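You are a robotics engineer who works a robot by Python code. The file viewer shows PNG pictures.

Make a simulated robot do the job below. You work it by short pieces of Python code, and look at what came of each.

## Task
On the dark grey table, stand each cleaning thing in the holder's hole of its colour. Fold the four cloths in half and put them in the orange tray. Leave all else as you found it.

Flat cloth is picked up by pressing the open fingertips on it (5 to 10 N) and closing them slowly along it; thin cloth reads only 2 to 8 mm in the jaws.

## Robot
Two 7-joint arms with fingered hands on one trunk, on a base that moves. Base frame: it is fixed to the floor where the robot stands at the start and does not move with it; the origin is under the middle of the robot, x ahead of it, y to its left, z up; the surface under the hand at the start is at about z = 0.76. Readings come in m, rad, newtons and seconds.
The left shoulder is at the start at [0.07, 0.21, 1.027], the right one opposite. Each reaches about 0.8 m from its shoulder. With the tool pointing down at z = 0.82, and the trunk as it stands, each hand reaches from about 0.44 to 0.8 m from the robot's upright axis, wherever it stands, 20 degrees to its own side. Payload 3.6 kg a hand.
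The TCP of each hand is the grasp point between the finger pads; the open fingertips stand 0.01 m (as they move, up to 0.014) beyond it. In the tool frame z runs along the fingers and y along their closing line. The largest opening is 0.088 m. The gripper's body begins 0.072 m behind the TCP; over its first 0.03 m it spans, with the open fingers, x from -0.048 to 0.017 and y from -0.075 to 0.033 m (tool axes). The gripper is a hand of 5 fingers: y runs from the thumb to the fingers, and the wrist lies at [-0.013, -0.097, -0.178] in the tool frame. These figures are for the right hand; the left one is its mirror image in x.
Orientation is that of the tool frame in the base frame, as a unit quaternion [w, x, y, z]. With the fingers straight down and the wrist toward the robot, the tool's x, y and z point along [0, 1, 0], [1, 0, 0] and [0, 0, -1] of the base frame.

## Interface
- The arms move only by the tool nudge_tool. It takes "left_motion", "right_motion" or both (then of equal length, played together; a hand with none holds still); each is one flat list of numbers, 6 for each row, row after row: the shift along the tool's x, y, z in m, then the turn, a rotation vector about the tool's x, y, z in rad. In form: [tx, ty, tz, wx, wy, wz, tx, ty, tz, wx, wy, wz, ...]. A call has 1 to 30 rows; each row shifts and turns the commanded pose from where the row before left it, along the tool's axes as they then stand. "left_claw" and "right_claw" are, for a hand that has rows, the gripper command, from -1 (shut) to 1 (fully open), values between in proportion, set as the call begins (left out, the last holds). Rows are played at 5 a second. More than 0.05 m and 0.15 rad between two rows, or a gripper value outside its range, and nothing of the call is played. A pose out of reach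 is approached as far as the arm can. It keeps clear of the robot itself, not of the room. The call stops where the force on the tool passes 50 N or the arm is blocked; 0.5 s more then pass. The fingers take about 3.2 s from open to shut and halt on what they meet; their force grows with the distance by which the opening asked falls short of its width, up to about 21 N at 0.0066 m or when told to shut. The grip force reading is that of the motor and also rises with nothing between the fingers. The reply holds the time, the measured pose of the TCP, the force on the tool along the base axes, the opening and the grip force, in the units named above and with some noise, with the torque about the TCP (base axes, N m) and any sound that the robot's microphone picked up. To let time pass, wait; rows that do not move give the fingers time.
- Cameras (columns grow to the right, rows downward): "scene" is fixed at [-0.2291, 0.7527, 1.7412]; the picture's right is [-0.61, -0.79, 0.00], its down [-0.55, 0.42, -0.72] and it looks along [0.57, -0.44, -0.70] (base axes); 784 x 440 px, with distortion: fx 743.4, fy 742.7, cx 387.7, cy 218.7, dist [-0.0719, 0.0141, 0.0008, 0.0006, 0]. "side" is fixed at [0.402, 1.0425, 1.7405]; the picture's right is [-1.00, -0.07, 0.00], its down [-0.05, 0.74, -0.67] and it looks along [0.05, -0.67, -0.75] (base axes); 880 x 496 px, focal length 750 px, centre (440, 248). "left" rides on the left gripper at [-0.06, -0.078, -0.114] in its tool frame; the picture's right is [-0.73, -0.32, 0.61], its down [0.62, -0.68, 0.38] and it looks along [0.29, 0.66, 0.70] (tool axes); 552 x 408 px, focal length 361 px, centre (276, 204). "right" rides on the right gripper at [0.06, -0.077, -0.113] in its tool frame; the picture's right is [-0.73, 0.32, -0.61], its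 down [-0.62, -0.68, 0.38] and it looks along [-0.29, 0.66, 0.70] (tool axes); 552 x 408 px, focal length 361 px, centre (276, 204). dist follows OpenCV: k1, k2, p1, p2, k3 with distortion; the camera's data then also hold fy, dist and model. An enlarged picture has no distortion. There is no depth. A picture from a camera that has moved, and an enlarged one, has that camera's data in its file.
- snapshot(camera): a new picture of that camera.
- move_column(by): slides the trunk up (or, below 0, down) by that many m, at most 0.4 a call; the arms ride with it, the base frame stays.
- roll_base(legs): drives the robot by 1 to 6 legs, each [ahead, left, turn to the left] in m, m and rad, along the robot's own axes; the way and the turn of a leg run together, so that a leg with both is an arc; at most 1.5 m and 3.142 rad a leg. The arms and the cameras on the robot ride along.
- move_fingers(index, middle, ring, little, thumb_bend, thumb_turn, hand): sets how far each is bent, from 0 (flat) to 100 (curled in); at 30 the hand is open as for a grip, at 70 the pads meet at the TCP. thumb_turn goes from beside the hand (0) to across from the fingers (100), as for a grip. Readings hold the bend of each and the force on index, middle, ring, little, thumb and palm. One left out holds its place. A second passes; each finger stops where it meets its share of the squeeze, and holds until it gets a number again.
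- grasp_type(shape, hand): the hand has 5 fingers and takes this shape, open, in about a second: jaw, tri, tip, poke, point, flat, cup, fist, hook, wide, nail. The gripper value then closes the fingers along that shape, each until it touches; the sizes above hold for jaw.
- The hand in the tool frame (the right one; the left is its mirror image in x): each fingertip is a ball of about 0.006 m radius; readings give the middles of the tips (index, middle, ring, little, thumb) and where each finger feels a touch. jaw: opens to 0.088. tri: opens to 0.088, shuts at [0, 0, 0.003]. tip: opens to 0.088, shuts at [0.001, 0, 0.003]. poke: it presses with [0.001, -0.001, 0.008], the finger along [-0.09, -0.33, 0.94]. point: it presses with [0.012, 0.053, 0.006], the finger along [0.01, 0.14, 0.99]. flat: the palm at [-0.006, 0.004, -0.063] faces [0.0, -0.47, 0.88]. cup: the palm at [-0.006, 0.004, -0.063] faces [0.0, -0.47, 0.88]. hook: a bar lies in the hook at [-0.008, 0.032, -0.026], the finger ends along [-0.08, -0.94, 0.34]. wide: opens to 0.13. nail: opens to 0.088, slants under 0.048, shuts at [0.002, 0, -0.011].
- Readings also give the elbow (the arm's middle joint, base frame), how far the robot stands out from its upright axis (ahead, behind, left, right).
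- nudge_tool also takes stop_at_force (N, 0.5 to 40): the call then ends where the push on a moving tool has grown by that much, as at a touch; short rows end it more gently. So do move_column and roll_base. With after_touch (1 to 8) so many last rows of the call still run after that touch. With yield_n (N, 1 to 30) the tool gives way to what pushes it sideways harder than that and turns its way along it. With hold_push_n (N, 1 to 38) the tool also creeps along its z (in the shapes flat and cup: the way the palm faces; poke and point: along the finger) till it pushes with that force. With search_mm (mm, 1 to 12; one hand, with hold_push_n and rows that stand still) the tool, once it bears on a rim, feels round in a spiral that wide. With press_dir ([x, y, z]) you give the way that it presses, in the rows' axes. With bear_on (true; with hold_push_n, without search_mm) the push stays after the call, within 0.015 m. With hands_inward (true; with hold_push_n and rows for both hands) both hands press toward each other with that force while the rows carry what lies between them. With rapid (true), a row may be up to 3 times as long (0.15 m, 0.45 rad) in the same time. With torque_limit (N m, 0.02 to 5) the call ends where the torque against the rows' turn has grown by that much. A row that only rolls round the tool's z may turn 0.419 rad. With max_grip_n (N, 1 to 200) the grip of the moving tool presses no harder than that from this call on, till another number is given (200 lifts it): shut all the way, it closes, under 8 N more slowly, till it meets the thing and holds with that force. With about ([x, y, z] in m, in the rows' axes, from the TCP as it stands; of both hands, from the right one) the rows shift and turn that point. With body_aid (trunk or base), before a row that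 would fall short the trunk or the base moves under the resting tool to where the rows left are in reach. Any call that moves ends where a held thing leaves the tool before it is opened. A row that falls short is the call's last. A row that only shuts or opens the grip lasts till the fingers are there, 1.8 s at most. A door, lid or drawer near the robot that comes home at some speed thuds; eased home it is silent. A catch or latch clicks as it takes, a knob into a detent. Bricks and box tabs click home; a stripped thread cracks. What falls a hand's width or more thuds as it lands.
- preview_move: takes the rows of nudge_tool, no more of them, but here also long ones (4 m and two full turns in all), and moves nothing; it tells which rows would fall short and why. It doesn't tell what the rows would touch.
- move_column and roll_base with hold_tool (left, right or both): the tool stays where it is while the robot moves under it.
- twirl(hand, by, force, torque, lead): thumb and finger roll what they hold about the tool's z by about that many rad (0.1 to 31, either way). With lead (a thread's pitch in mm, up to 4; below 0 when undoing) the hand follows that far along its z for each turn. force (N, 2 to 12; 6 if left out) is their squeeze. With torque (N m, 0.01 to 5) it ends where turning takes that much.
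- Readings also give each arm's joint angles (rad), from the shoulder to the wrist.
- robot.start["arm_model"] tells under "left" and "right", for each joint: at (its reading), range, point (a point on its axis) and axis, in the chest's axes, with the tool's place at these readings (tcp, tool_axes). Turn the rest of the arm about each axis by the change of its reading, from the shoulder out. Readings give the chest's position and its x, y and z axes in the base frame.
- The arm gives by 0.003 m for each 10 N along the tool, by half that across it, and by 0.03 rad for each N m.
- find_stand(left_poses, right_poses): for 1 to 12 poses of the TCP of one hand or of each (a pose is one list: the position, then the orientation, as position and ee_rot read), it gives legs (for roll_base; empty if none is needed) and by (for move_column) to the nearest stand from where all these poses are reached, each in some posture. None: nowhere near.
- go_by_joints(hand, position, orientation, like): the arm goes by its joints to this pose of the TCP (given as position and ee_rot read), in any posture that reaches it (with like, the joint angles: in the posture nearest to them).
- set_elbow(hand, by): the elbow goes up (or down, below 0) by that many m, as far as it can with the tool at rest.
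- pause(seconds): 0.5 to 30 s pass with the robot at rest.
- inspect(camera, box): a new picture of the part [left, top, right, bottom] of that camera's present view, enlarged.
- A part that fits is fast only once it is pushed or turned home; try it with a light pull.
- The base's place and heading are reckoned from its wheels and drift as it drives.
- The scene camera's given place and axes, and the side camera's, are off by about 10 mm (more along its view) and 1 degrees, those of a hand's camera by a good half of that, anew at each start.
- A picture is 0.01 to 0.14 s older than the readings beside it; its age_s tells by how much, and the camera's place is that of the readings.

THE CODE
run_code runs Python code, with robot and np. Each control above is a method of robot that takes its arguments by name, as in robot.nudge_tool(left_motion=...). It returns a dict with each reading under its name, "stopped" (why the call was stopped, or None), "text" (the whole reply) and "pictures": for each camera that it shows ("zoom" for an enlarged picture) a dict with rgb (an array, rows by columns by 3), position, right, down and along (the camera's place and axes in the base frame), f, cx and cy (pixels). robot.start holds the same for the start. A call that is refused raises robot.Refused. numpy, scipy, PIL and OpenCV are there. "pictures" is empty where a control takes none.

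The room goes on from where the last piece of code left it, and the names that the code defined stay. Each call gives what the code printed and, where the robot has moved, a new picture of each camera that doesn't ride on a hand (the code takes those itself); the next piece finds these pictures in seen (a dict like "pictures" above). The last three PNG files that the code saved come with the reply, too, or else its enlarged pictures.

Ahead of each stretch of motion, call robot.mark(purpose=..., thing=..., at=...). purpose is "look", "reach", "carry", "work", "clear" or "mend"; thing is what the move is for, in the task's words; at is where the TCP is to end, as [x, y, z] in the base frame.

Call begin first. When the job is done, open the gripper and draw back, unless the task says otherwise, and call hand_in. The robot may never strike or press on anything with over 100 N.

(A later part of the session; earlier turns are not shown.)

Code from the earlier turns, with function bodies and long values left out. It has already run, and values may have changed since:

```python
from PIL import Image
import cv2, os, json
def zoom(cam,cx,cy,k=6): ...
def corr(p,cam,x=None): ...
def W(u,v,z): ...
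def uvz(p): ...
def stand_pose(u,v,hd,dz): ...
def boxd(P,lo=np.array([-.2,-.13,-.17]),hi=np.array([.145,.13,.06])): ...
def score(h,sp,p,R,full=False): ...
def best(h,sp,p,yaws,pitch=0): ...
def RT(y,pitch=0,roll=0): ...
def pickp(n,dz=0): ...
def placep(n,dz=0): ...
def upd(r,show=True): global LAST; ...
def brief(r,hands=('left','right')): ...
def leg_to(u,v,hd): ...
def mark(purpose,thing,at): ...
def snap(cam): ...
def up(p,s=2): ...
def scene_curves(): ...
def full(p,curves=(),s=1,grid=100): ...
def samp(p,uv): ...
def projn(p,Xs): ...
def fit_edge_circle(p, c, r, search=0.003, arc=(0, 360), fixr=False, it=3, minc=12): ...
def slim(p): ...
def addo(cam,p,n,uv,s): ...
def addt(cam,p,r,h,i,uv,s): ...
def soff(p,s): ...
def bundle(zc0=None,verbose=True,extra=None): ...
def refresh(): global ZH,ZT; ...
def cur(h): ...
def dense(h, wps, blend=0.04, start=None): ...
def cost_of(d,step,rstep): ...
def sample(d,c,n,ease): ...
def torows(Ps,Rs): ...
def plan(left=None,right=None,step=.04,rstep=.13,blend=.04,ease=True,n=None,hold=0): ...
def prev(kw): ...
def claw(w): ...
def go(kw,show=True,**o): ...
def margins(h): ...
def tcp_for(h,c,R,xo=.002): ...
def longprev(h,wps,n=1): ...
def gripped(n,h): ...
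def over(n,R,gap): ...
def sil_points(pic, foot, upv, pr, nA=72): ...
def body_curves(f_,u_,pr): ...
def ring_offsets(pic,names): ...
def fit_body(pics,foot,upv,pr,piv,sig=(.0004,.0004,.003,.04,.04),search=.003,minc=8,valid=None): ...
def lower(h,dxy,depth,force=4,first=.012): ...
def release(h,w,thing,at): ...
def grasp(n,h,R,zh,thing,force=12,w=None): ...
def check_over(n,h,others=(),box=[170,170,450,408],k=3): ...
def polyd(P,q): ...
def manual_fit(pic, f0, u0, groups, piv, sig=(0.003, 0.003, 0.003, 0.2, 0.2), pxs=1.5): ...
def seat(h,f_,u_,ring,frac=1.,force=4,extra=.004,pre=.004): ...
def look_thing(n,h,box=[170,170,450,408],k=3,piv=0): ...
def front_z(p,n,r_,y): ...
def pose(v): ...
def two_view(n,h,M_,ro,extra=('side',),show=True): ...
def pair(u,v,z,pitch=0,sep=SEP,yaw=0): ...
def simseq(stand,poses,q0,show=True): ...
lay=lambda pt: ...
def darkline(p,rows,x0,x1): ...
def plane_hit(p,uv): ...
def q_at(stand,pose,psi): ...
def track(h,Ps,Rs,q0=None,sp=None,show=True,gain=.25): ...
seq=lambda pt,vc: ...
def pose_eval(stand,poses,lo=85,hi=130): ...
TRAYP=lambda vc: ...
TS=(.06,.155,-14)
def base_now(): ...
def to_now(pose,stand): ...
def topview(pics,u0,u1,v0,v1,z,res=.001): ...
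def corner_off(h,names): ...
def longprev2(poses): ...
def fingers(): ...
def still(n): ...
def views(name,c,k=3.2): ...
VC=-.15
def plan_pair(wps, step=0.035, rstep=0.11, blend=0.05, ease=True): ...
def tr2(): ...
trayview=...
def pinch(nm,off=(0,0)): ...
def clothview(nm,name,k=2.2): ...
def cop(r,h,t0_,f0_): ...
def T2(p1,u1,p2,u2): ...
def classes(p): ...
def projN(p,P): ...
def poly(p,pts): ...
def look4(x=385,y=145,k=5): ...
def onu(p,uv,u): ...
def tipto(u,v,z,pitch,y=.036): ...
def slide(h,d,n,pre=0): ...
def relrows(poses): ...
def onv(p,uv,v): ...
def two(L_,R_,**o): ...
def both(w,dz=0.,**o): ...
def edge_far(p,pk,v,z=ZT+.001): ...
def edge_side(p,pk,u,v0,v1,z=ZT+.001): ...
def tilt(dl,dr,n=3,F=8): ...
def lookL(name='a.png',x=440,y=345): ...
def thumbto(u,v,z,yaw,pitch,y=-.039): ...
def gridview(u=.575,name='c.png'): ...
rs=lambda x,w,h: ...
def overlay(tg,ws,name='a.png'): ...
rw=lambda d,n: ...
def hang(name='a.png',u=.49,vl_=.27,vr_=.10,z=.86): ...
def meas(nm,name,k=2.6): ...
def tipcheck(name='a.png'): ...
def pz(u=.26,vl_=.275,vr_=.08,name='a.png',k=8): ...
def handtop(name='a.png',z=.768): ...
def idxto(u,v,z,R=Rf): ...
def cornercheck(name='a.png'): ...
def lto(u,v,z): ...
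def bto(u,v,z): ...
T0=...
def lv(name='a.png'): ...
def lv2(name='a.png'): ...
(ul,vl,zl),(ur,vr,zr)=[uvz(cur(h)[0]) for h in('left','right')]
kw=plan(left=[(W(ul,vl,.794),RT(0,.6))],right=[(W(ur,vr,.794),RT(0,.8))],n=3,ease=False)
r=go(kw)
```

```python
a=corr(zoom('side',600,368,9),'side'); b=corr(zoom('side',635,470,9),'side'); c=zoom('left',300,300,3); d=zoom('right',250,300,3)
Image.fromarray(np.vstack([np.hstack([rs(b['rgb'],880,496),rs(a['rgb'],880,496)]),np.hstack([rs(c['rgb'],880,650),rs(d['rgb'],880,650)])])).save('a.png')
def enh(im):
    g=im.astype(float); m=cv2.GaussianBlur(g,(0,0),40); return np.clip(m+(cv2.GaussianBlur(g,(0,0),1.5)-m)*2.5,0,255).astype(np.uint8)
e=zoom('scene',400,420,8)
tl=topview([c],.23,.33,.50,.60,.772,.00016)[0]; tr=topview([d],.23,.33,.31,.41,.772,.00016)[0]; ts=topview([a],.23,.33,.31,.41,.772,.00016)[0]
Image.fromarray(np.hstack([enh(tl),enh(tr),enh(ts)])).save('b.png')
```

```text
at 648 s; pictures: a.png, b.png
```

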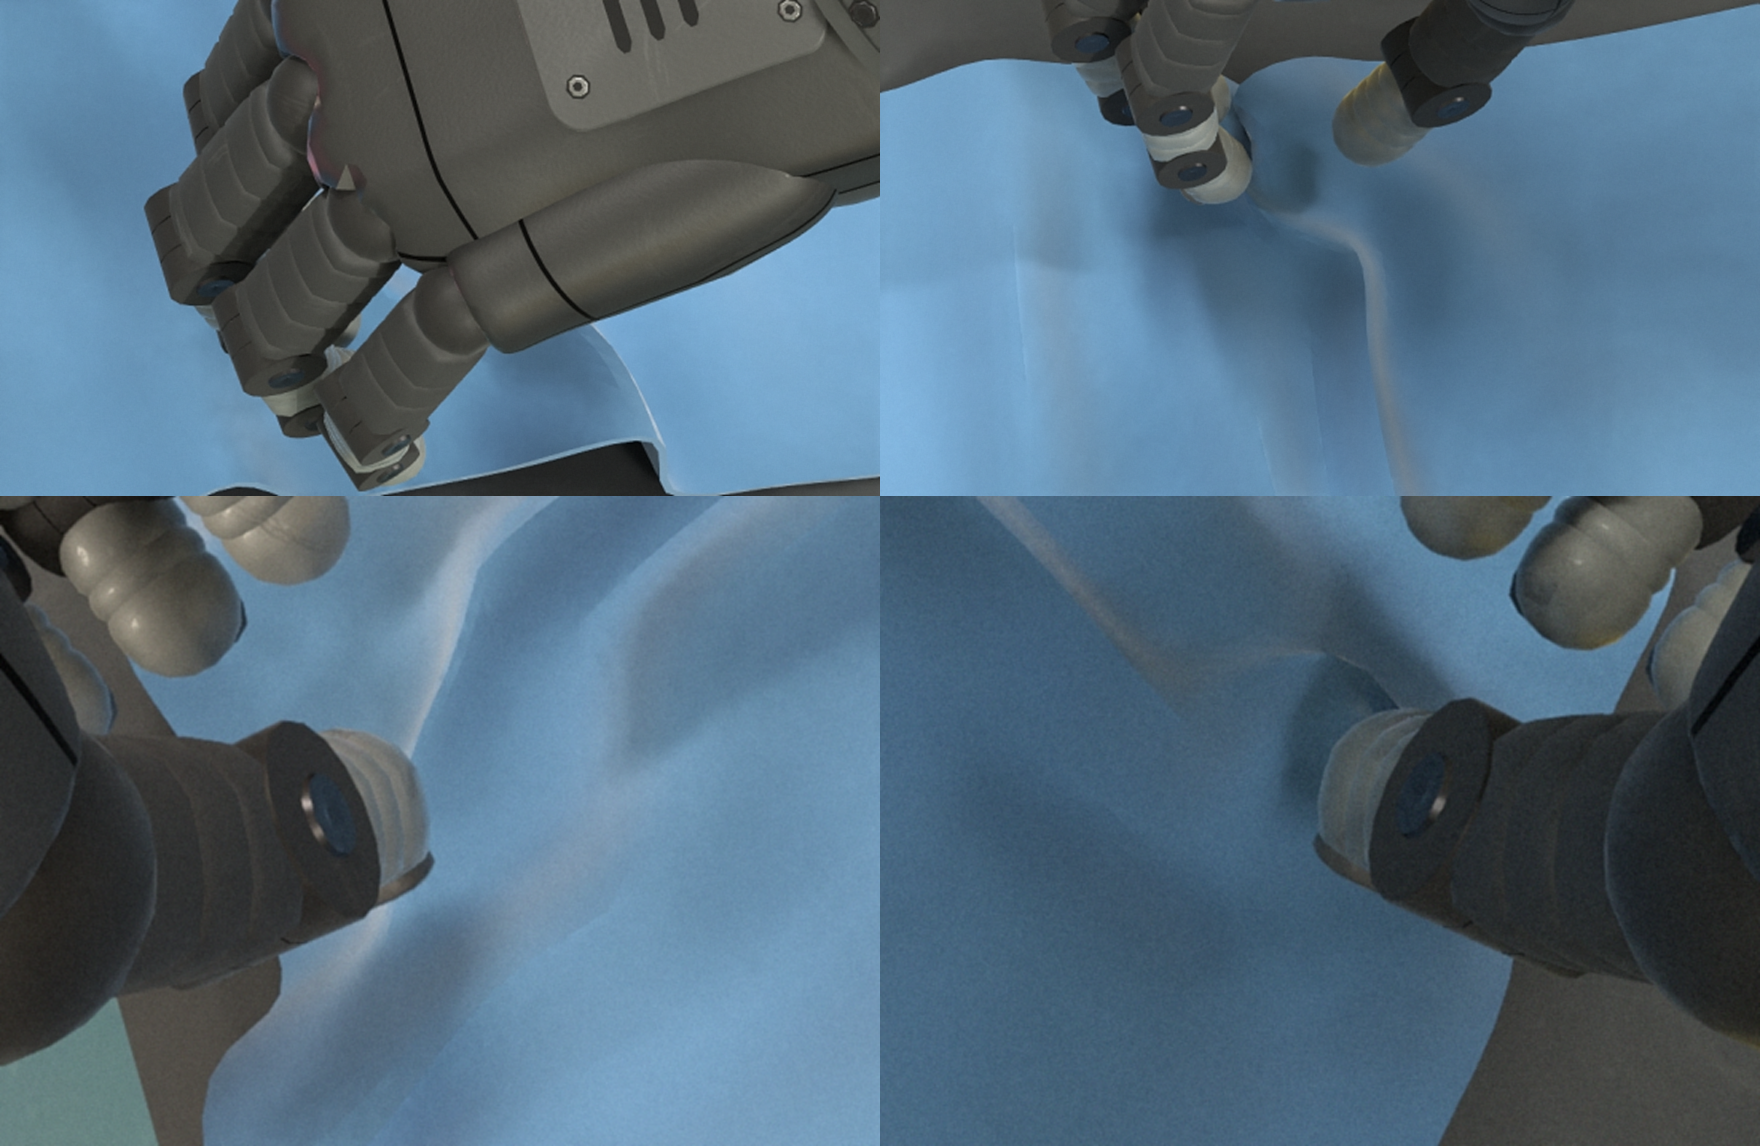

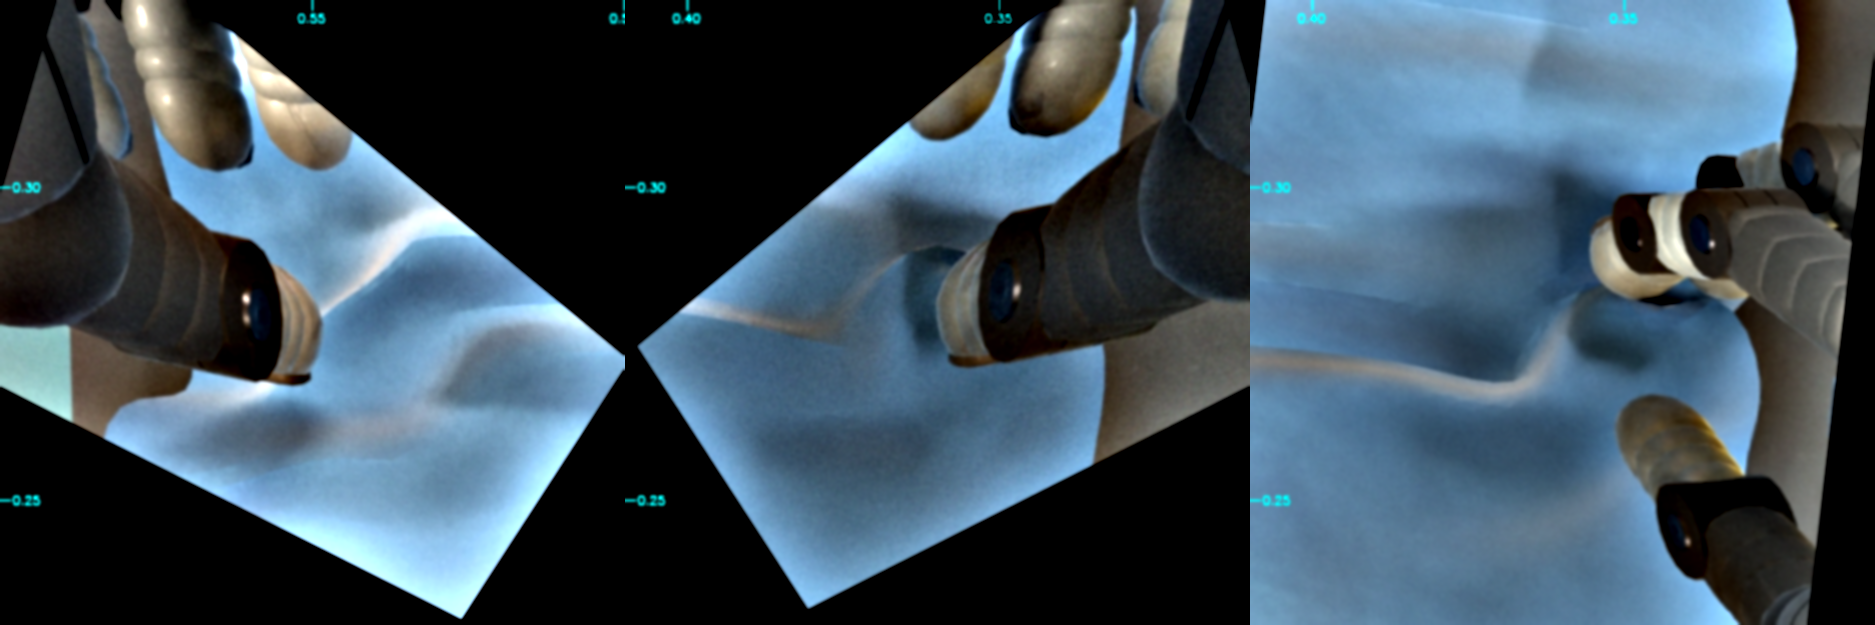

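```python
mark('reach','blue cloth',W(.28,.455,.771))
kw=plan(left=[(W(.276,.549,.792),RT(0,-.3)),(W(.276,.549,.7715),RT(0,-.3))],right=[(W(.283,.361,.792),RT(0,.8)),(W(.283,.361,.7712),RT(0,.8))],n=6,ease=False,blend=.005)
r=go(kw,left_claw=claw(.037),right_claw=claw(.037),show=False)
r=go(still(3),hold_push_n=8)
cop(r,'left',*T0['left']); cop(r,'right',*T0['right']); fingers()
pz(.28,.545,.363,'a.png',7)
```

```text
t 651.5 stopped: None
  > left joints allow a turn about the tool's z of: [0.698, -2.094]
  > right joints allow a turn about the tool's z of: [0.698, -1.047]
  left uvz [0.2763 0.5486 0.771 ] yaw -0.1 tilt 0.1 F [1.5, 1.3, 8.5] w 0.0357 g 0.0 q [1.25, 1.12, -2.01, 1.9, 0.3, -0.78, 1.6] elb [0.039 0.746 1.128]
  right uvz [0.2825 0.3614 0.7707] yaw 0.2 tilt 0.5 F [0.5, -0.7, 9.9] w 0.0373 g 0.0 q [1.22, -0.03, -1.96, 1.37, -2.58, 1.17, -1.39] elb [0.127 0.09  1.075]
left force [1.5 0.6 8. ] torque [0.08 0.08 0.03] centre of pressure along u -0.011
right force [-0.1 -0.9  8.9] torque [0.08 0.2  0.03] centre of pressure along u -0.022
  left tips [[-0.0056, 0.024, 0.0033], [0.009, 0.0234, 0.0031], [0.0225, 0.0247, -0.0005], [-0.0001, -0.0256, 0.0031]] f [0.0, 0.1, 0.0, 0.1, 0.0, 0.0]
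  right tips [[0.0049, 0.0234, 0.0024], [-0.0096, 0.0239, 0.0032], [-0.0232, 0.0251, -0.0002], [-0.0011, -0.0258, 0.0027]] f [0.0, 0.0, 0.0, 0.0, 0.0, 0.1]
at 651 s; pictures: scene, side, a.png
```

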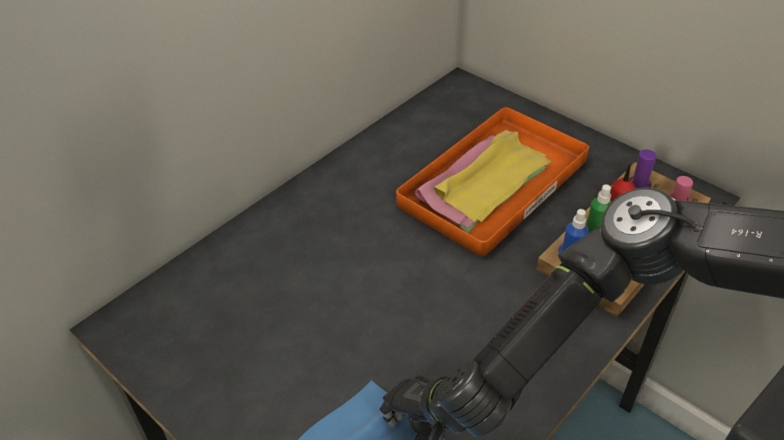

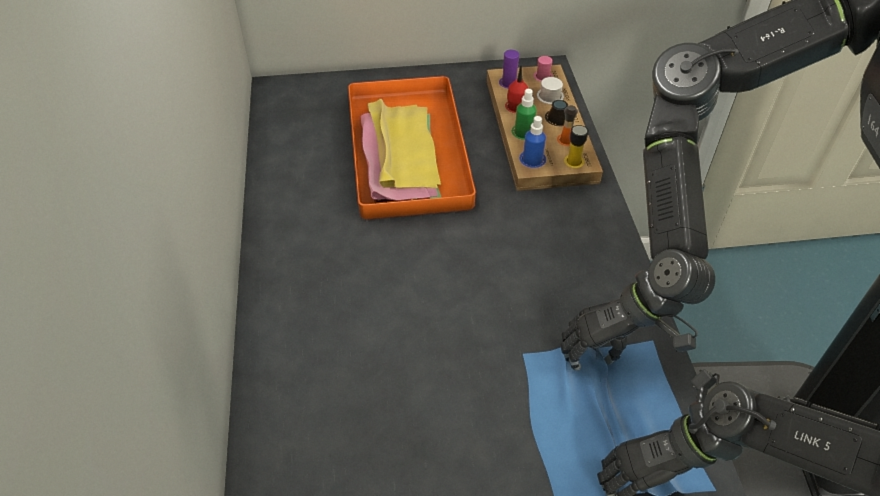

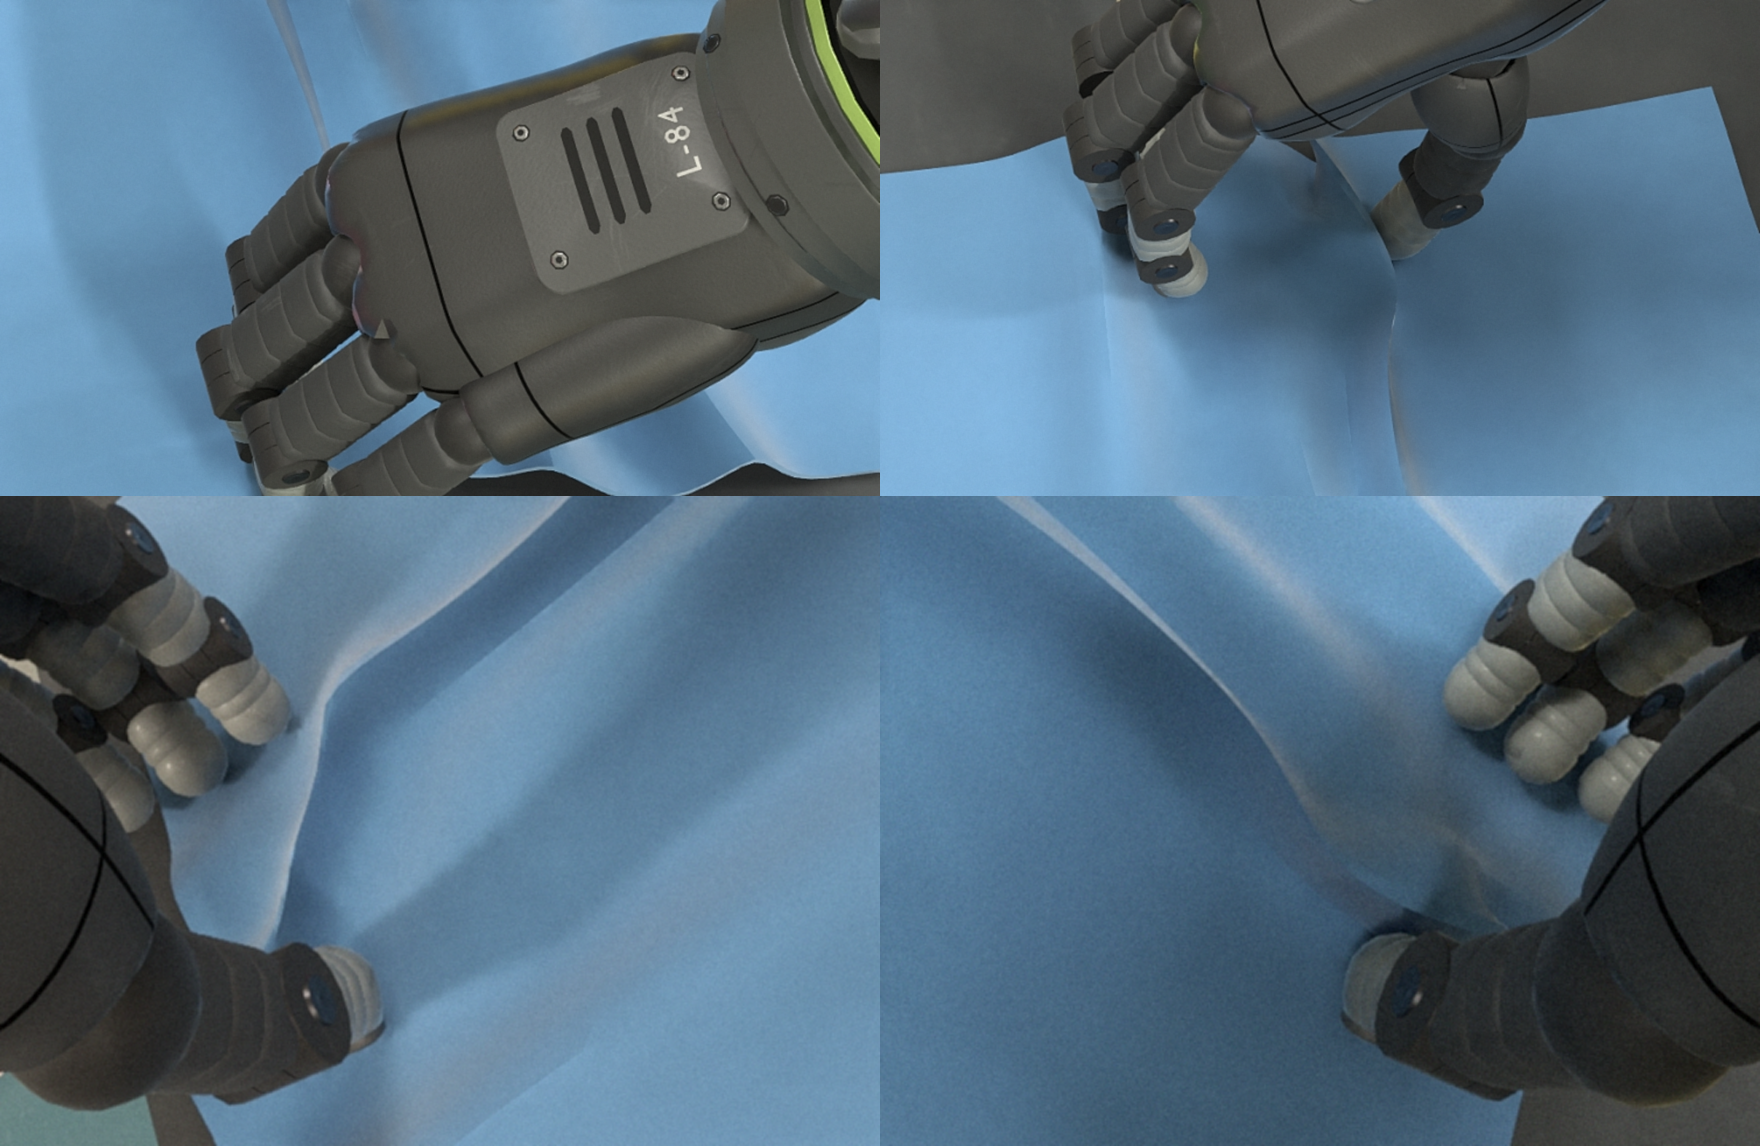

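```python
mark('work','blue cloth',W(.28,.455,.7705))
tilt(0,-.6,1,8)
r=go(still(9),hold_push_n=8,left_claw=-1,right_claw=-1,max_grip_n=200)
fingers()
pz(.28,.545,.363,'a.png',7)
```

```text
t 652.5 stopped: None
  > left joints allow a turn about the tool's z of: [0.698, -2.094]
  > right joints allow a turn about the tool's z of: [0.698, -1.047]
  left uvz [0.2762 0.5481 0.7713] yaw -0.1 tilt 0.1 F [0.2, 0.5, 8.4] w 0.0351 g 0.1 q [1.25, 1.12, -2.01, 1.91, 0.3, -0.78, 1.6] elb [0.039 0.747 1.128]
  right uvz [0.2829 0.3611 0.7708] yaw 0.2 tilt 0.3 F [1.3, -1.2, 9.3] w 0.0367 g 0.1 q [1.22, -0.03, -1.96, 1.37, -2.58, 1.17, -1.39] elb [0.127 0.09  1.076]
left force [0.1 0.1 7.9] torque [ 0.04 -0.14  0.02] centre of pressure along u 0.018
right force [ 0.6 -1.5  8.3] torque [0.06 0.25 0.06] centre of pressure along u -0.031
t 656.3 stopped: None
  > left joints allow a turn about the tool's z of: [0.698, -2.094]
  > right joints allow a turn about the tool's z of: [0.698, -1.047]
  left uvz [0.2753 0.5489 0.7708] yaw -0.1 tilt 0.2 F [-0.7, 1.5, 7.6] w 0.0 g 21.2 q [1.25, 1.12, -2.01, 1.91, 0.3, -0.78, 1.59] elb [0.039 0.747 1.128]
  right uvz [0.2819 0.3607 0.7705] yaw 0.2 tilt 0.5 F [-0.4, -1.6, 7.2] w 0.0017 g 20.6 q [1.22, -0.03, -1.96, 1.37, -2.58, 1.18, -1.39] elb [0.127 0.09  1.075]
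  left tips [[-0.0038, 0.0089, 0.0017], [0.0098, 0.0043, 0.0032], [0.0225, 0.0012, 0.0008], [-0.0001, -0.0054, 0.0023]] f [0.0, 0.1, 0.0, 0.1, 0.0, 0.0]
  right tips [[0.0078, 0.0032, 0.003], [-0.0066, 0.0035, 0.0029], [-0.0241, -0.0009, 0.0004], [0.0018, -0.0107, 0.002]] f [0.1, 0.0, 0.1, 0.0, 0.1, 0.0]
at 656 s; pictures: scene, side, a.png
```

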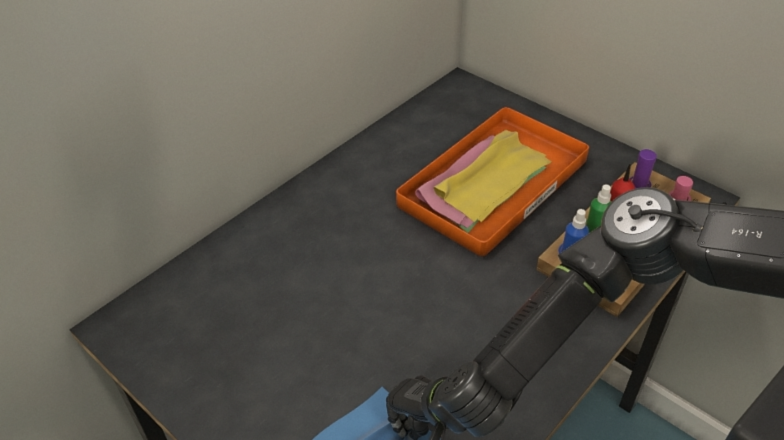

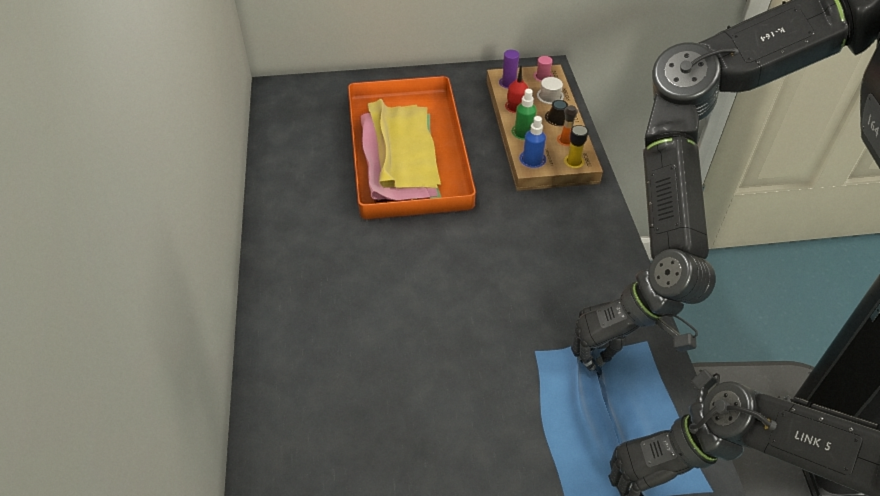

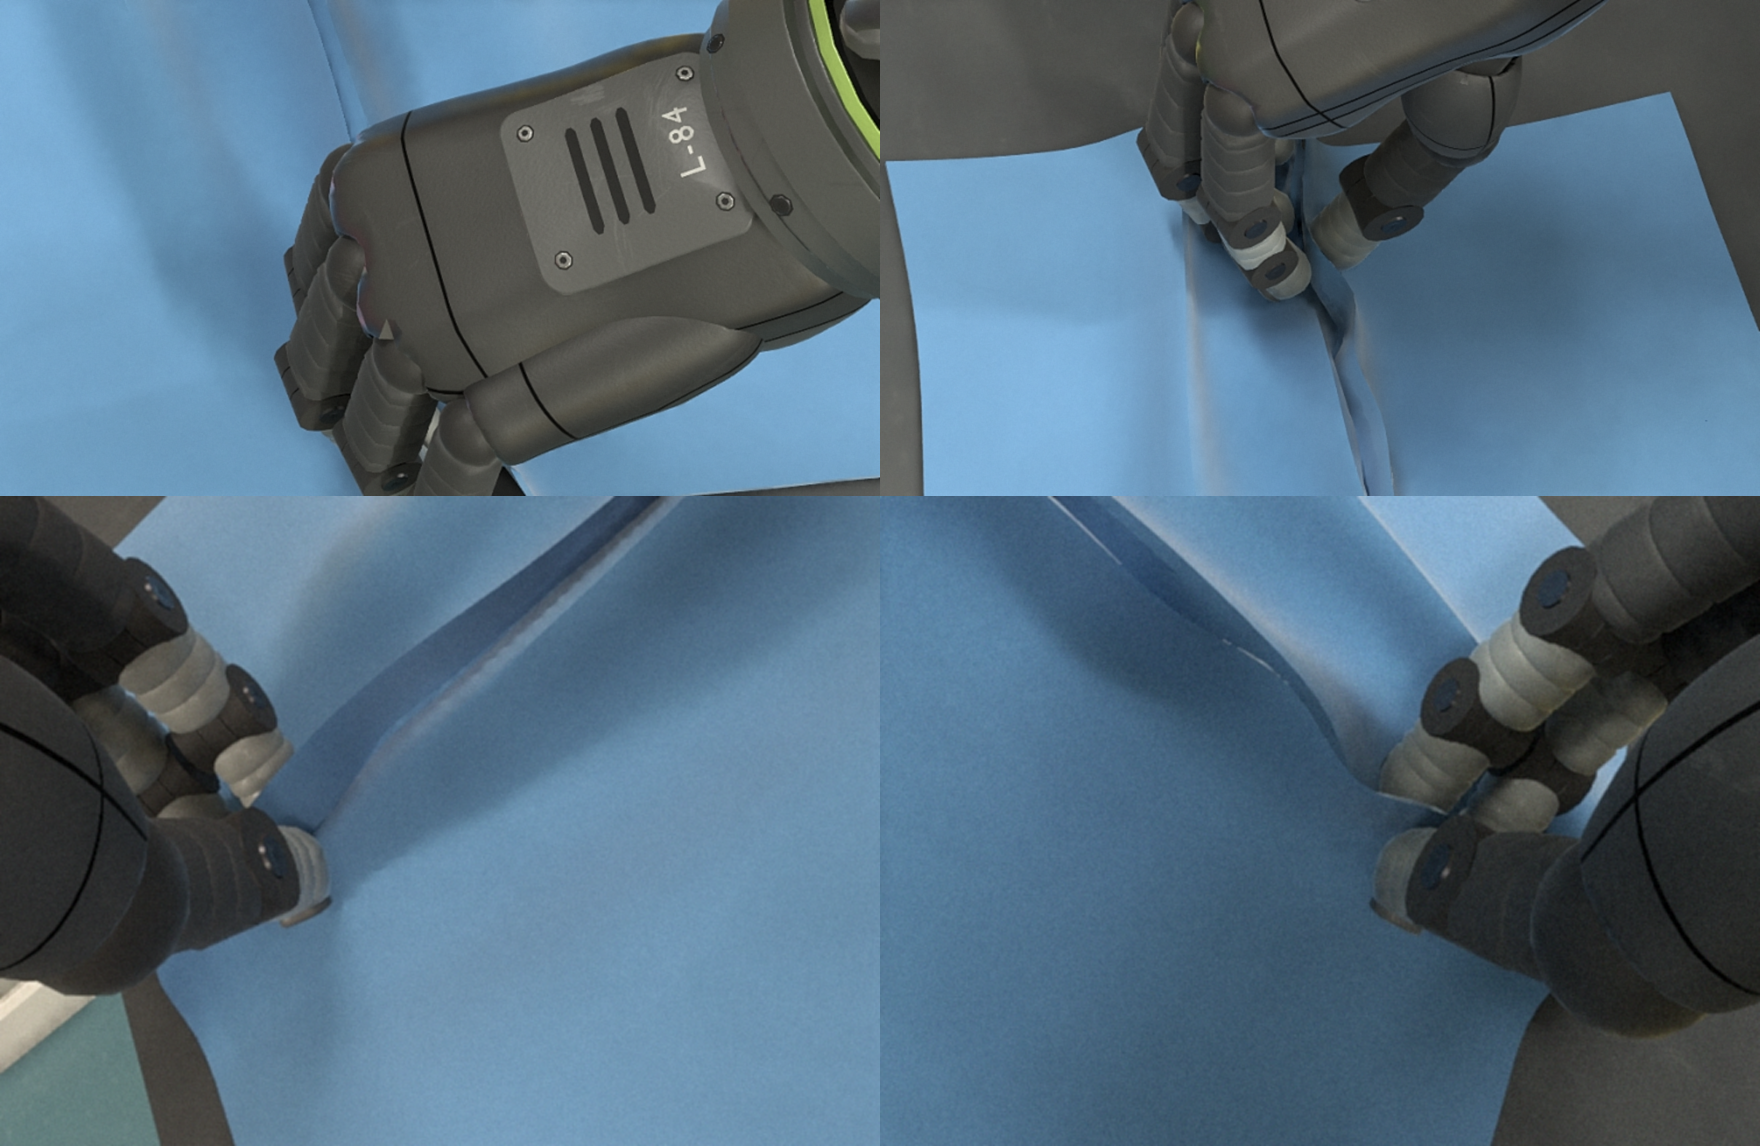

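```python
mark('carry','blue cloth',W(.278,.455,.938))
r=go(plan_pair([pair(.278,.455,.81,0,sep=.186)],step=.012))
fingers()
pz(.28,.545,.363,'a.png',6)
```

```text
t 658.0 stopped: None
  > left joints allow a turn about the tool's z of: [0.698, -2.094]
  > right joints allow a turn about the tool's z of: [0.873, -1.047]
  left uvz [0.2786 0.5484 0.807 ] yaw 0.2 tilt 0.1 F [0.1, 0.5, 0.6] w 0.0 g 21.1 q [1.32, 1.17, -1.99, 2.0, 0.4, -0.84, 1.51] elb [0.03  0.756 1.144]
  right uvz [0.2791 0.3619 0.807 ] yaw -0.2 tilt 0.4 F [0.3, -0.2, 0.0] w 0.0 g 21.0 q [1.31, -0.01, -1.95, 1.48, -2.5, 1.24, -1.38] elb [0.136 0.083 1.102]
  left tips [[-0.0038, 0.0089, 0.0017], [0.0101, 0.0047, 0.0038], [0.0225, 0.0012, 0.0008], [-0.0001, -0.0054, 0.0023]] f [0.1, 0.1, 0.0, 0.1, 0.0, 0.1]
  right tips [[0.0048, 0.0032, 0.0027], [-0.0072, 0.002, 0.0038], [-0.0241, -0.0009, 0.0004], [0.0018, -0.0107, 0.002]] f [0.0, 0.0, 0.1, 0.0, 0.0, 0.1]
at 658 s; pictures: scene, side, a.png
```

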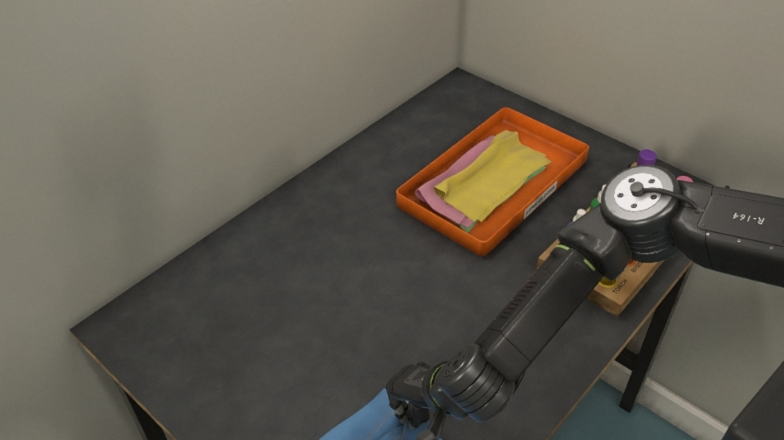

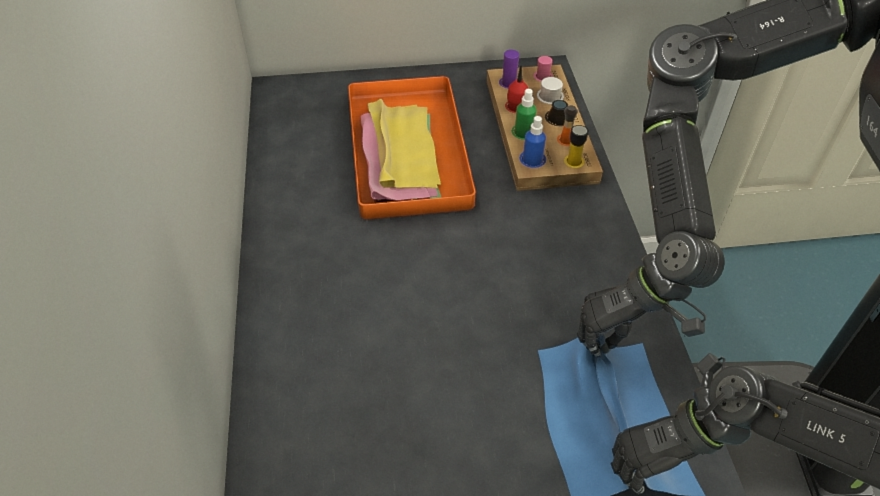

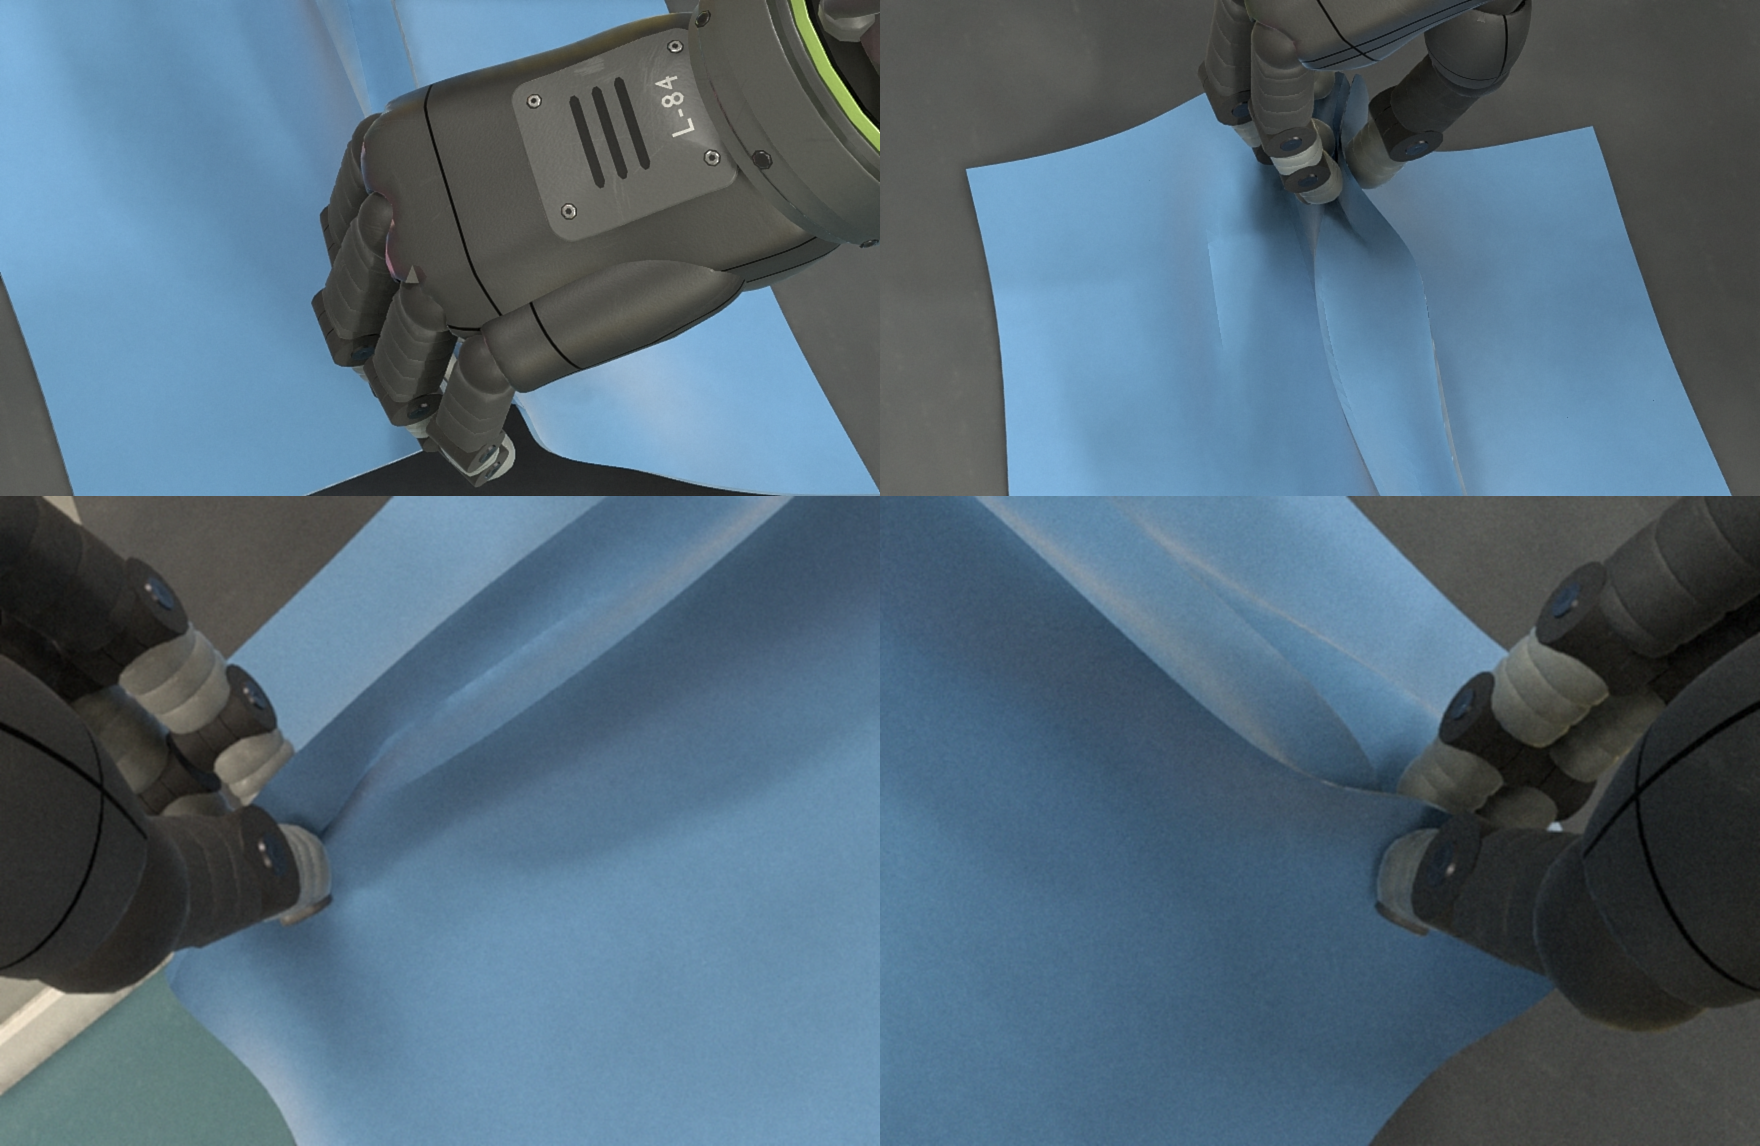

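```python
r=go(plan_pair([pair(.278,.455,.938,0,sep=.186)],step=.022))
a=corr(zoom('side',630,400,2.8),'side'); b=corr(zoom('scene',380,370,3.2),'scene')
Image.fromarray(np.vstack([np.hstack([rs(a['rgb'],880,496),rs(b['rgb'],880,496)]),np.hstack([rs(snap('left')['rgb'],880,650),rs(snap('right')['rgb'],880,650)])])).save('a.png')
```

```text
t 660.3 stopped: None
  > left joints allow a turn about the tool's z of: [2.443, -1.571]
  > right joints allow a turn about the tool's z of: [0.873, -1.047]
  left uvz [0.278  0.5481 0.9374] yaw -0.1 tilt 0.2 F [-0.2, 0.4, 0.1] w 0.0 g 20.4 q [1.64, 1.33, -1.92, 2.21, 0.8, -1.03, 1.21] elb [-0.005  0.777  1.187]
  right uvz [0.2782 0.362  0.9375] yaw -0.1 tilt 0.4 F [0.1, 0.1, 0.5] w 0.0 g 21.1 q [1.73, 0.0, -1.96, 1.7, -2.15, 1.25, -1.32] elb [0.147 0.078 1.226]
at 661 s; pictures: scene, side, a.png
```

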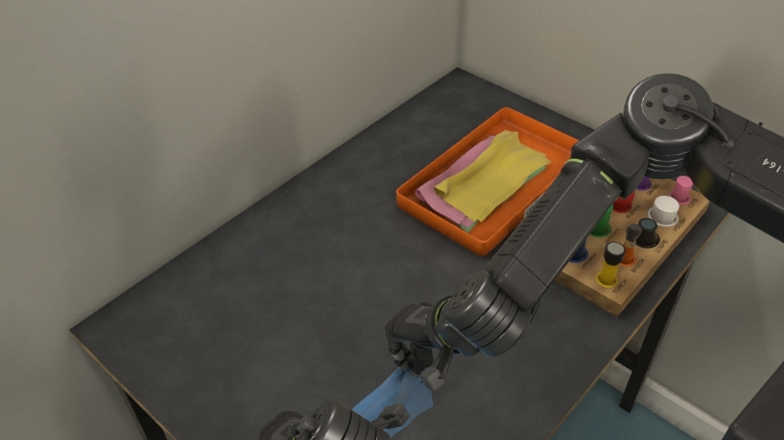

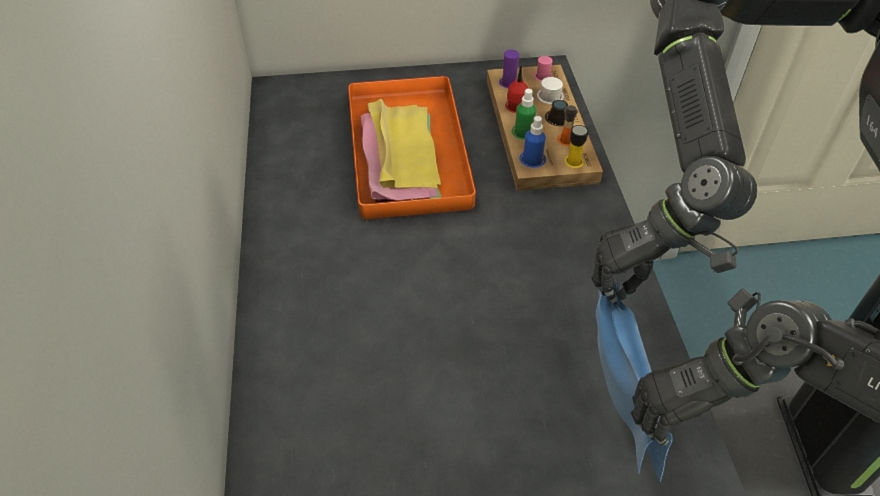

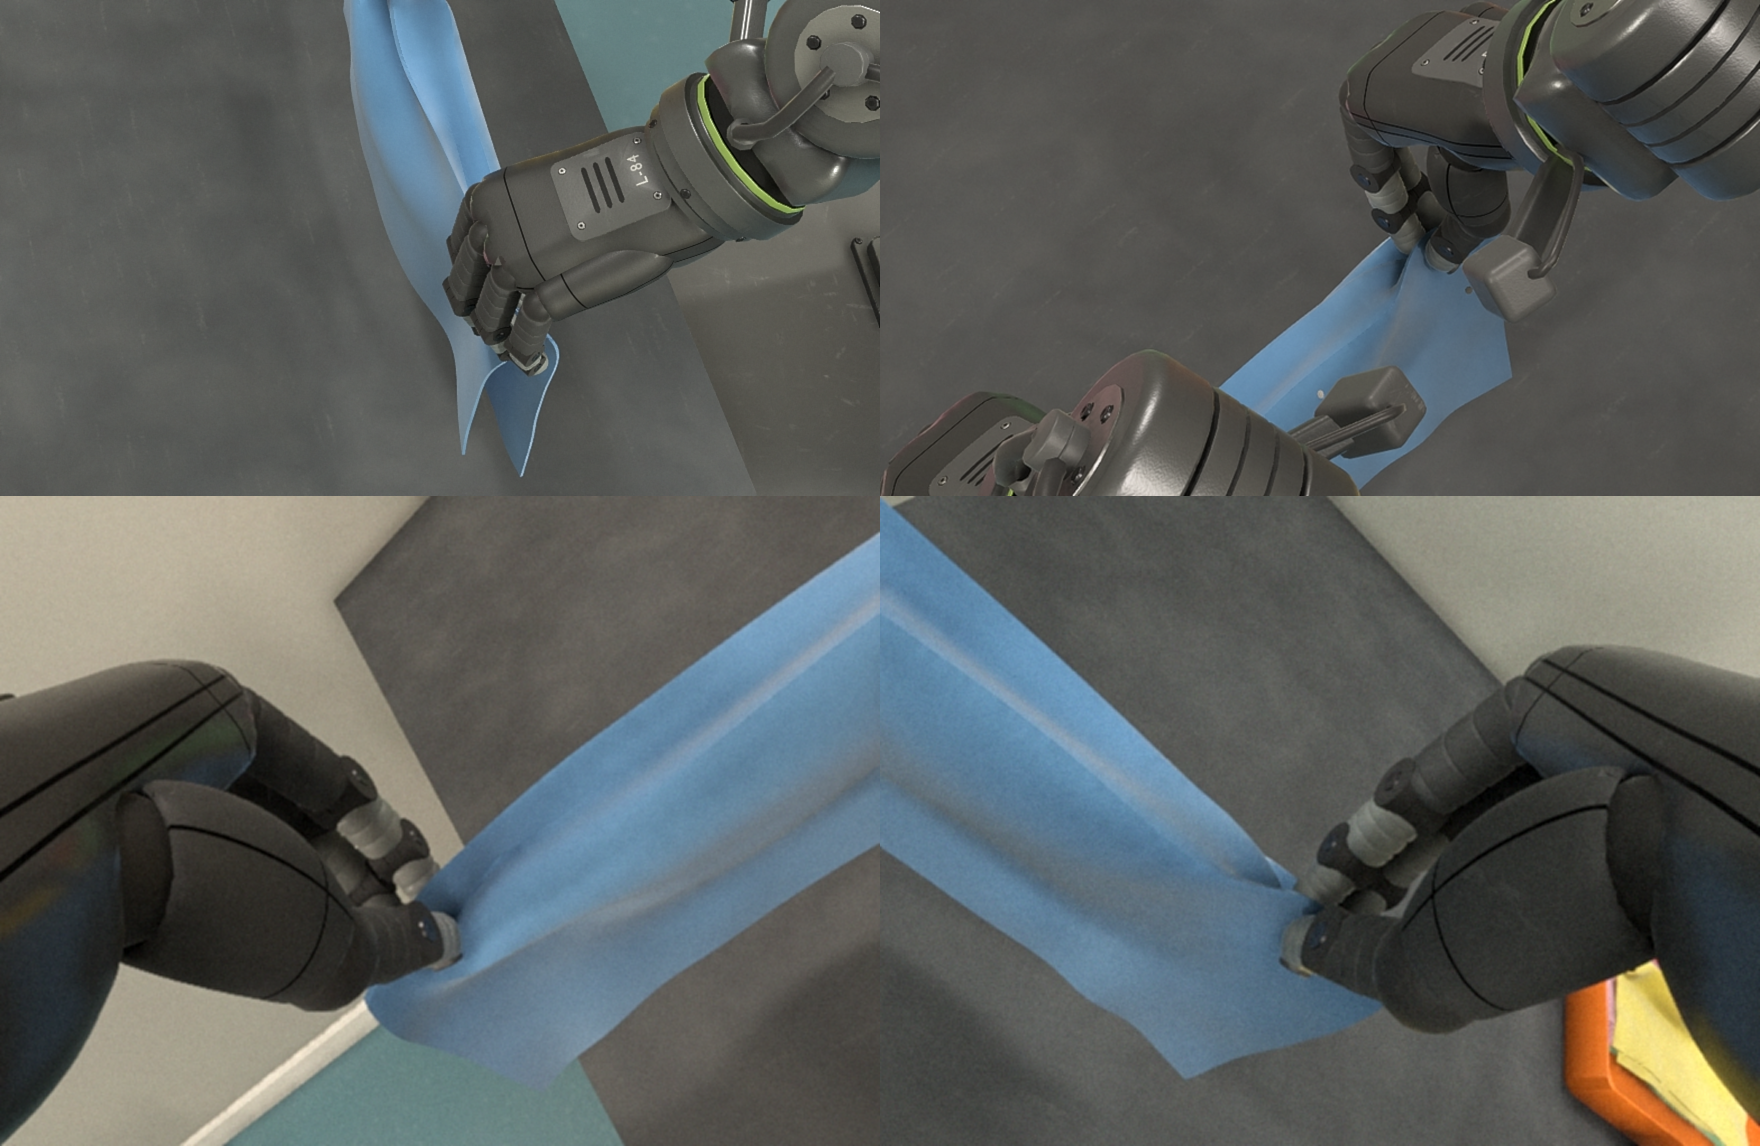

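```python
print([k for k in ('ray','tri','hit','onz','unproj','triang') if k in globals()])
def ray_(p,x,y):
    d=np.array(p['along'])+np.array(p['right'])*(x-p['cx'])/p['f']+np.array(p['down'])*(y-p['cy'])/p['f']; return np.array(p['position']),d/np.linalg.norm(d)
def tri_(*rays):
    A=np.zeros((3,3));bb=np.zeros(3)
    for o,d in rays: M=np.eye(3)-np.outer(d,d);A+=M;bb+=M@o
    x=np.linalg.solve(A,bb); return x,[float(np.linalg.norm(np.cross(x-o,d))) for o,d in rays]
l=snap('left'); r_=snap('right'); print(a['rgb'].shape,b['rgb'].shape)
ka=a['rgb'].shape[1]/880; kb=b['rgb'].shape[1]/880
x,e=tri_(ray_(a,522*ka,476*ka),ray_(l,548*552/880,594*552/880)); print('left near',uvz(x).round(3),e)
for z in(.80,.81,.82,.83,.84):
    o,d=ray_(a,464*ka,455*ka); print('left far if z',z,uvz(o+d*(z-o[2])/d[2]).round(3))
x,e=tri_(ray_(b,(1511-880)*kb,377*kb),ray_(r_,(1186-880)*552/880,(1079-496)*552/880)); print('right near',uvz(x).round(3),e)
c=corr(zoom('side',615,320,7),'side'); d=corr(zoom('side',650,450,7),'side')
Image.fromarray(np.hstack([c['rgb'],d['rgb']])).save('b.png')
```

```text
['ray', 'tri', 'onz']
(496, 880, 3) (443, 784, 3)
left near [0.263 0.582 0.839] [0.00429256592640738, 0.004292565926407274]
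left far if z 0.8 [0.276 0.55  0.8  ]
left far if z 0.81 [0.28  0.554 0.81 ]
left far if z 0.82 [0.283 0.558 0.82 ]
left far if z 0.83 [0.286 0.562 0.83 ]
left far if z 0.84 [0.29  0.567 0.84 ]
right near [0.249 0.349 0.872] [0.002031549495779867, 0.0020315494957799216]
at 661 s; pictures: b.png
```

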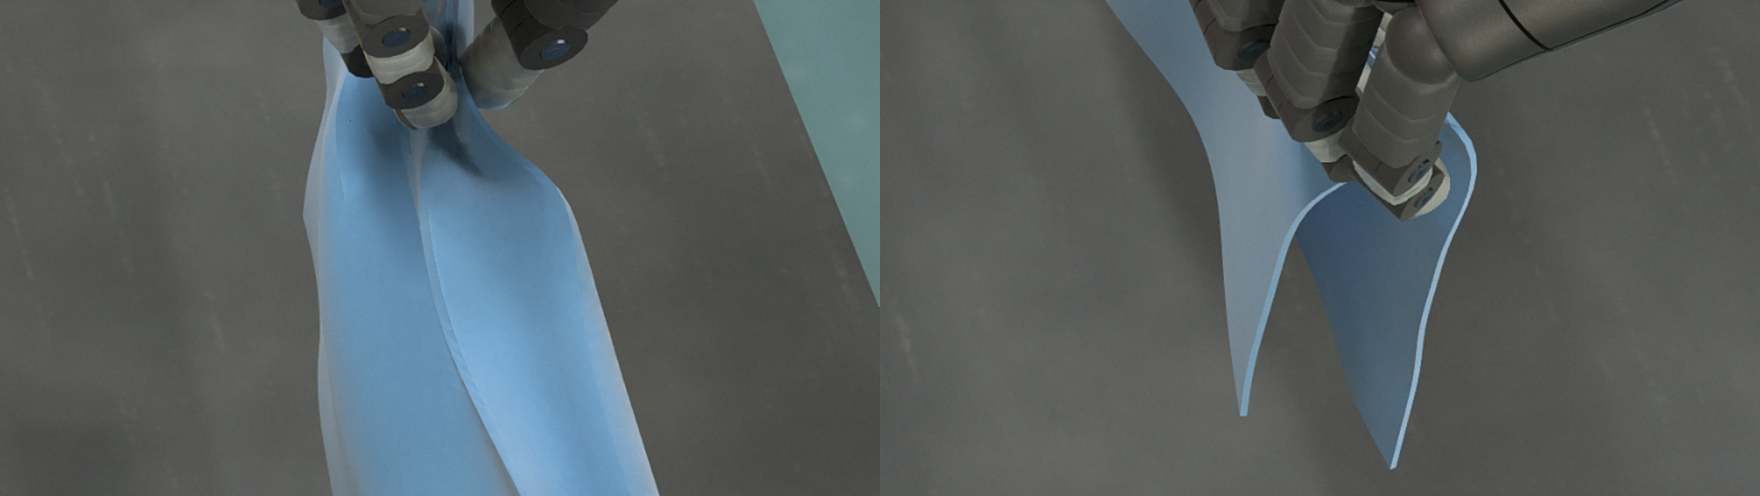

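```python
mark('carry','blue cloth',W(.535,VC,.81))
r=upd(robot.roll_base(legs=[leg_to(*TS)]))
for h in('left','right'): print(h,uvz(cur(h)[0]).round(4))
c=uvz((cur('left')[0]+cur('right')[0])/2)
hang('a.png',c[0],c[1]+.06,c[1]-.04,.89)
trayview('tray.png')
```

```text
t 663.8 stopped: None
  left uvz [0.5837 0.3272 0.9384] yaw -9.8 tilt 0.2 F [0.6, 0.0, 0.6] w 0.0 g 21.0 q [1.65, 1.33, -1.92, 2.22, 0.8, -1.03, 1.21] elb [0.345 0.6   1.187]
  right uvz [0.5525 0.1442 0.9387] yaw -9.8 tilt 0.4 F [0.4, -0.2, 0.4] w 0.0 g 21.2 q [1.73, 0.0, -1.96, 1.7, -2.15, 1.25, -1.32] elb [ 0.378 -0.115  1.227]
left [0.5837 0.3272 0.9384]
right [0.5525 0.1442 0.9387]
at 665 s; pictures: scene, side, a.png, tray.png
```

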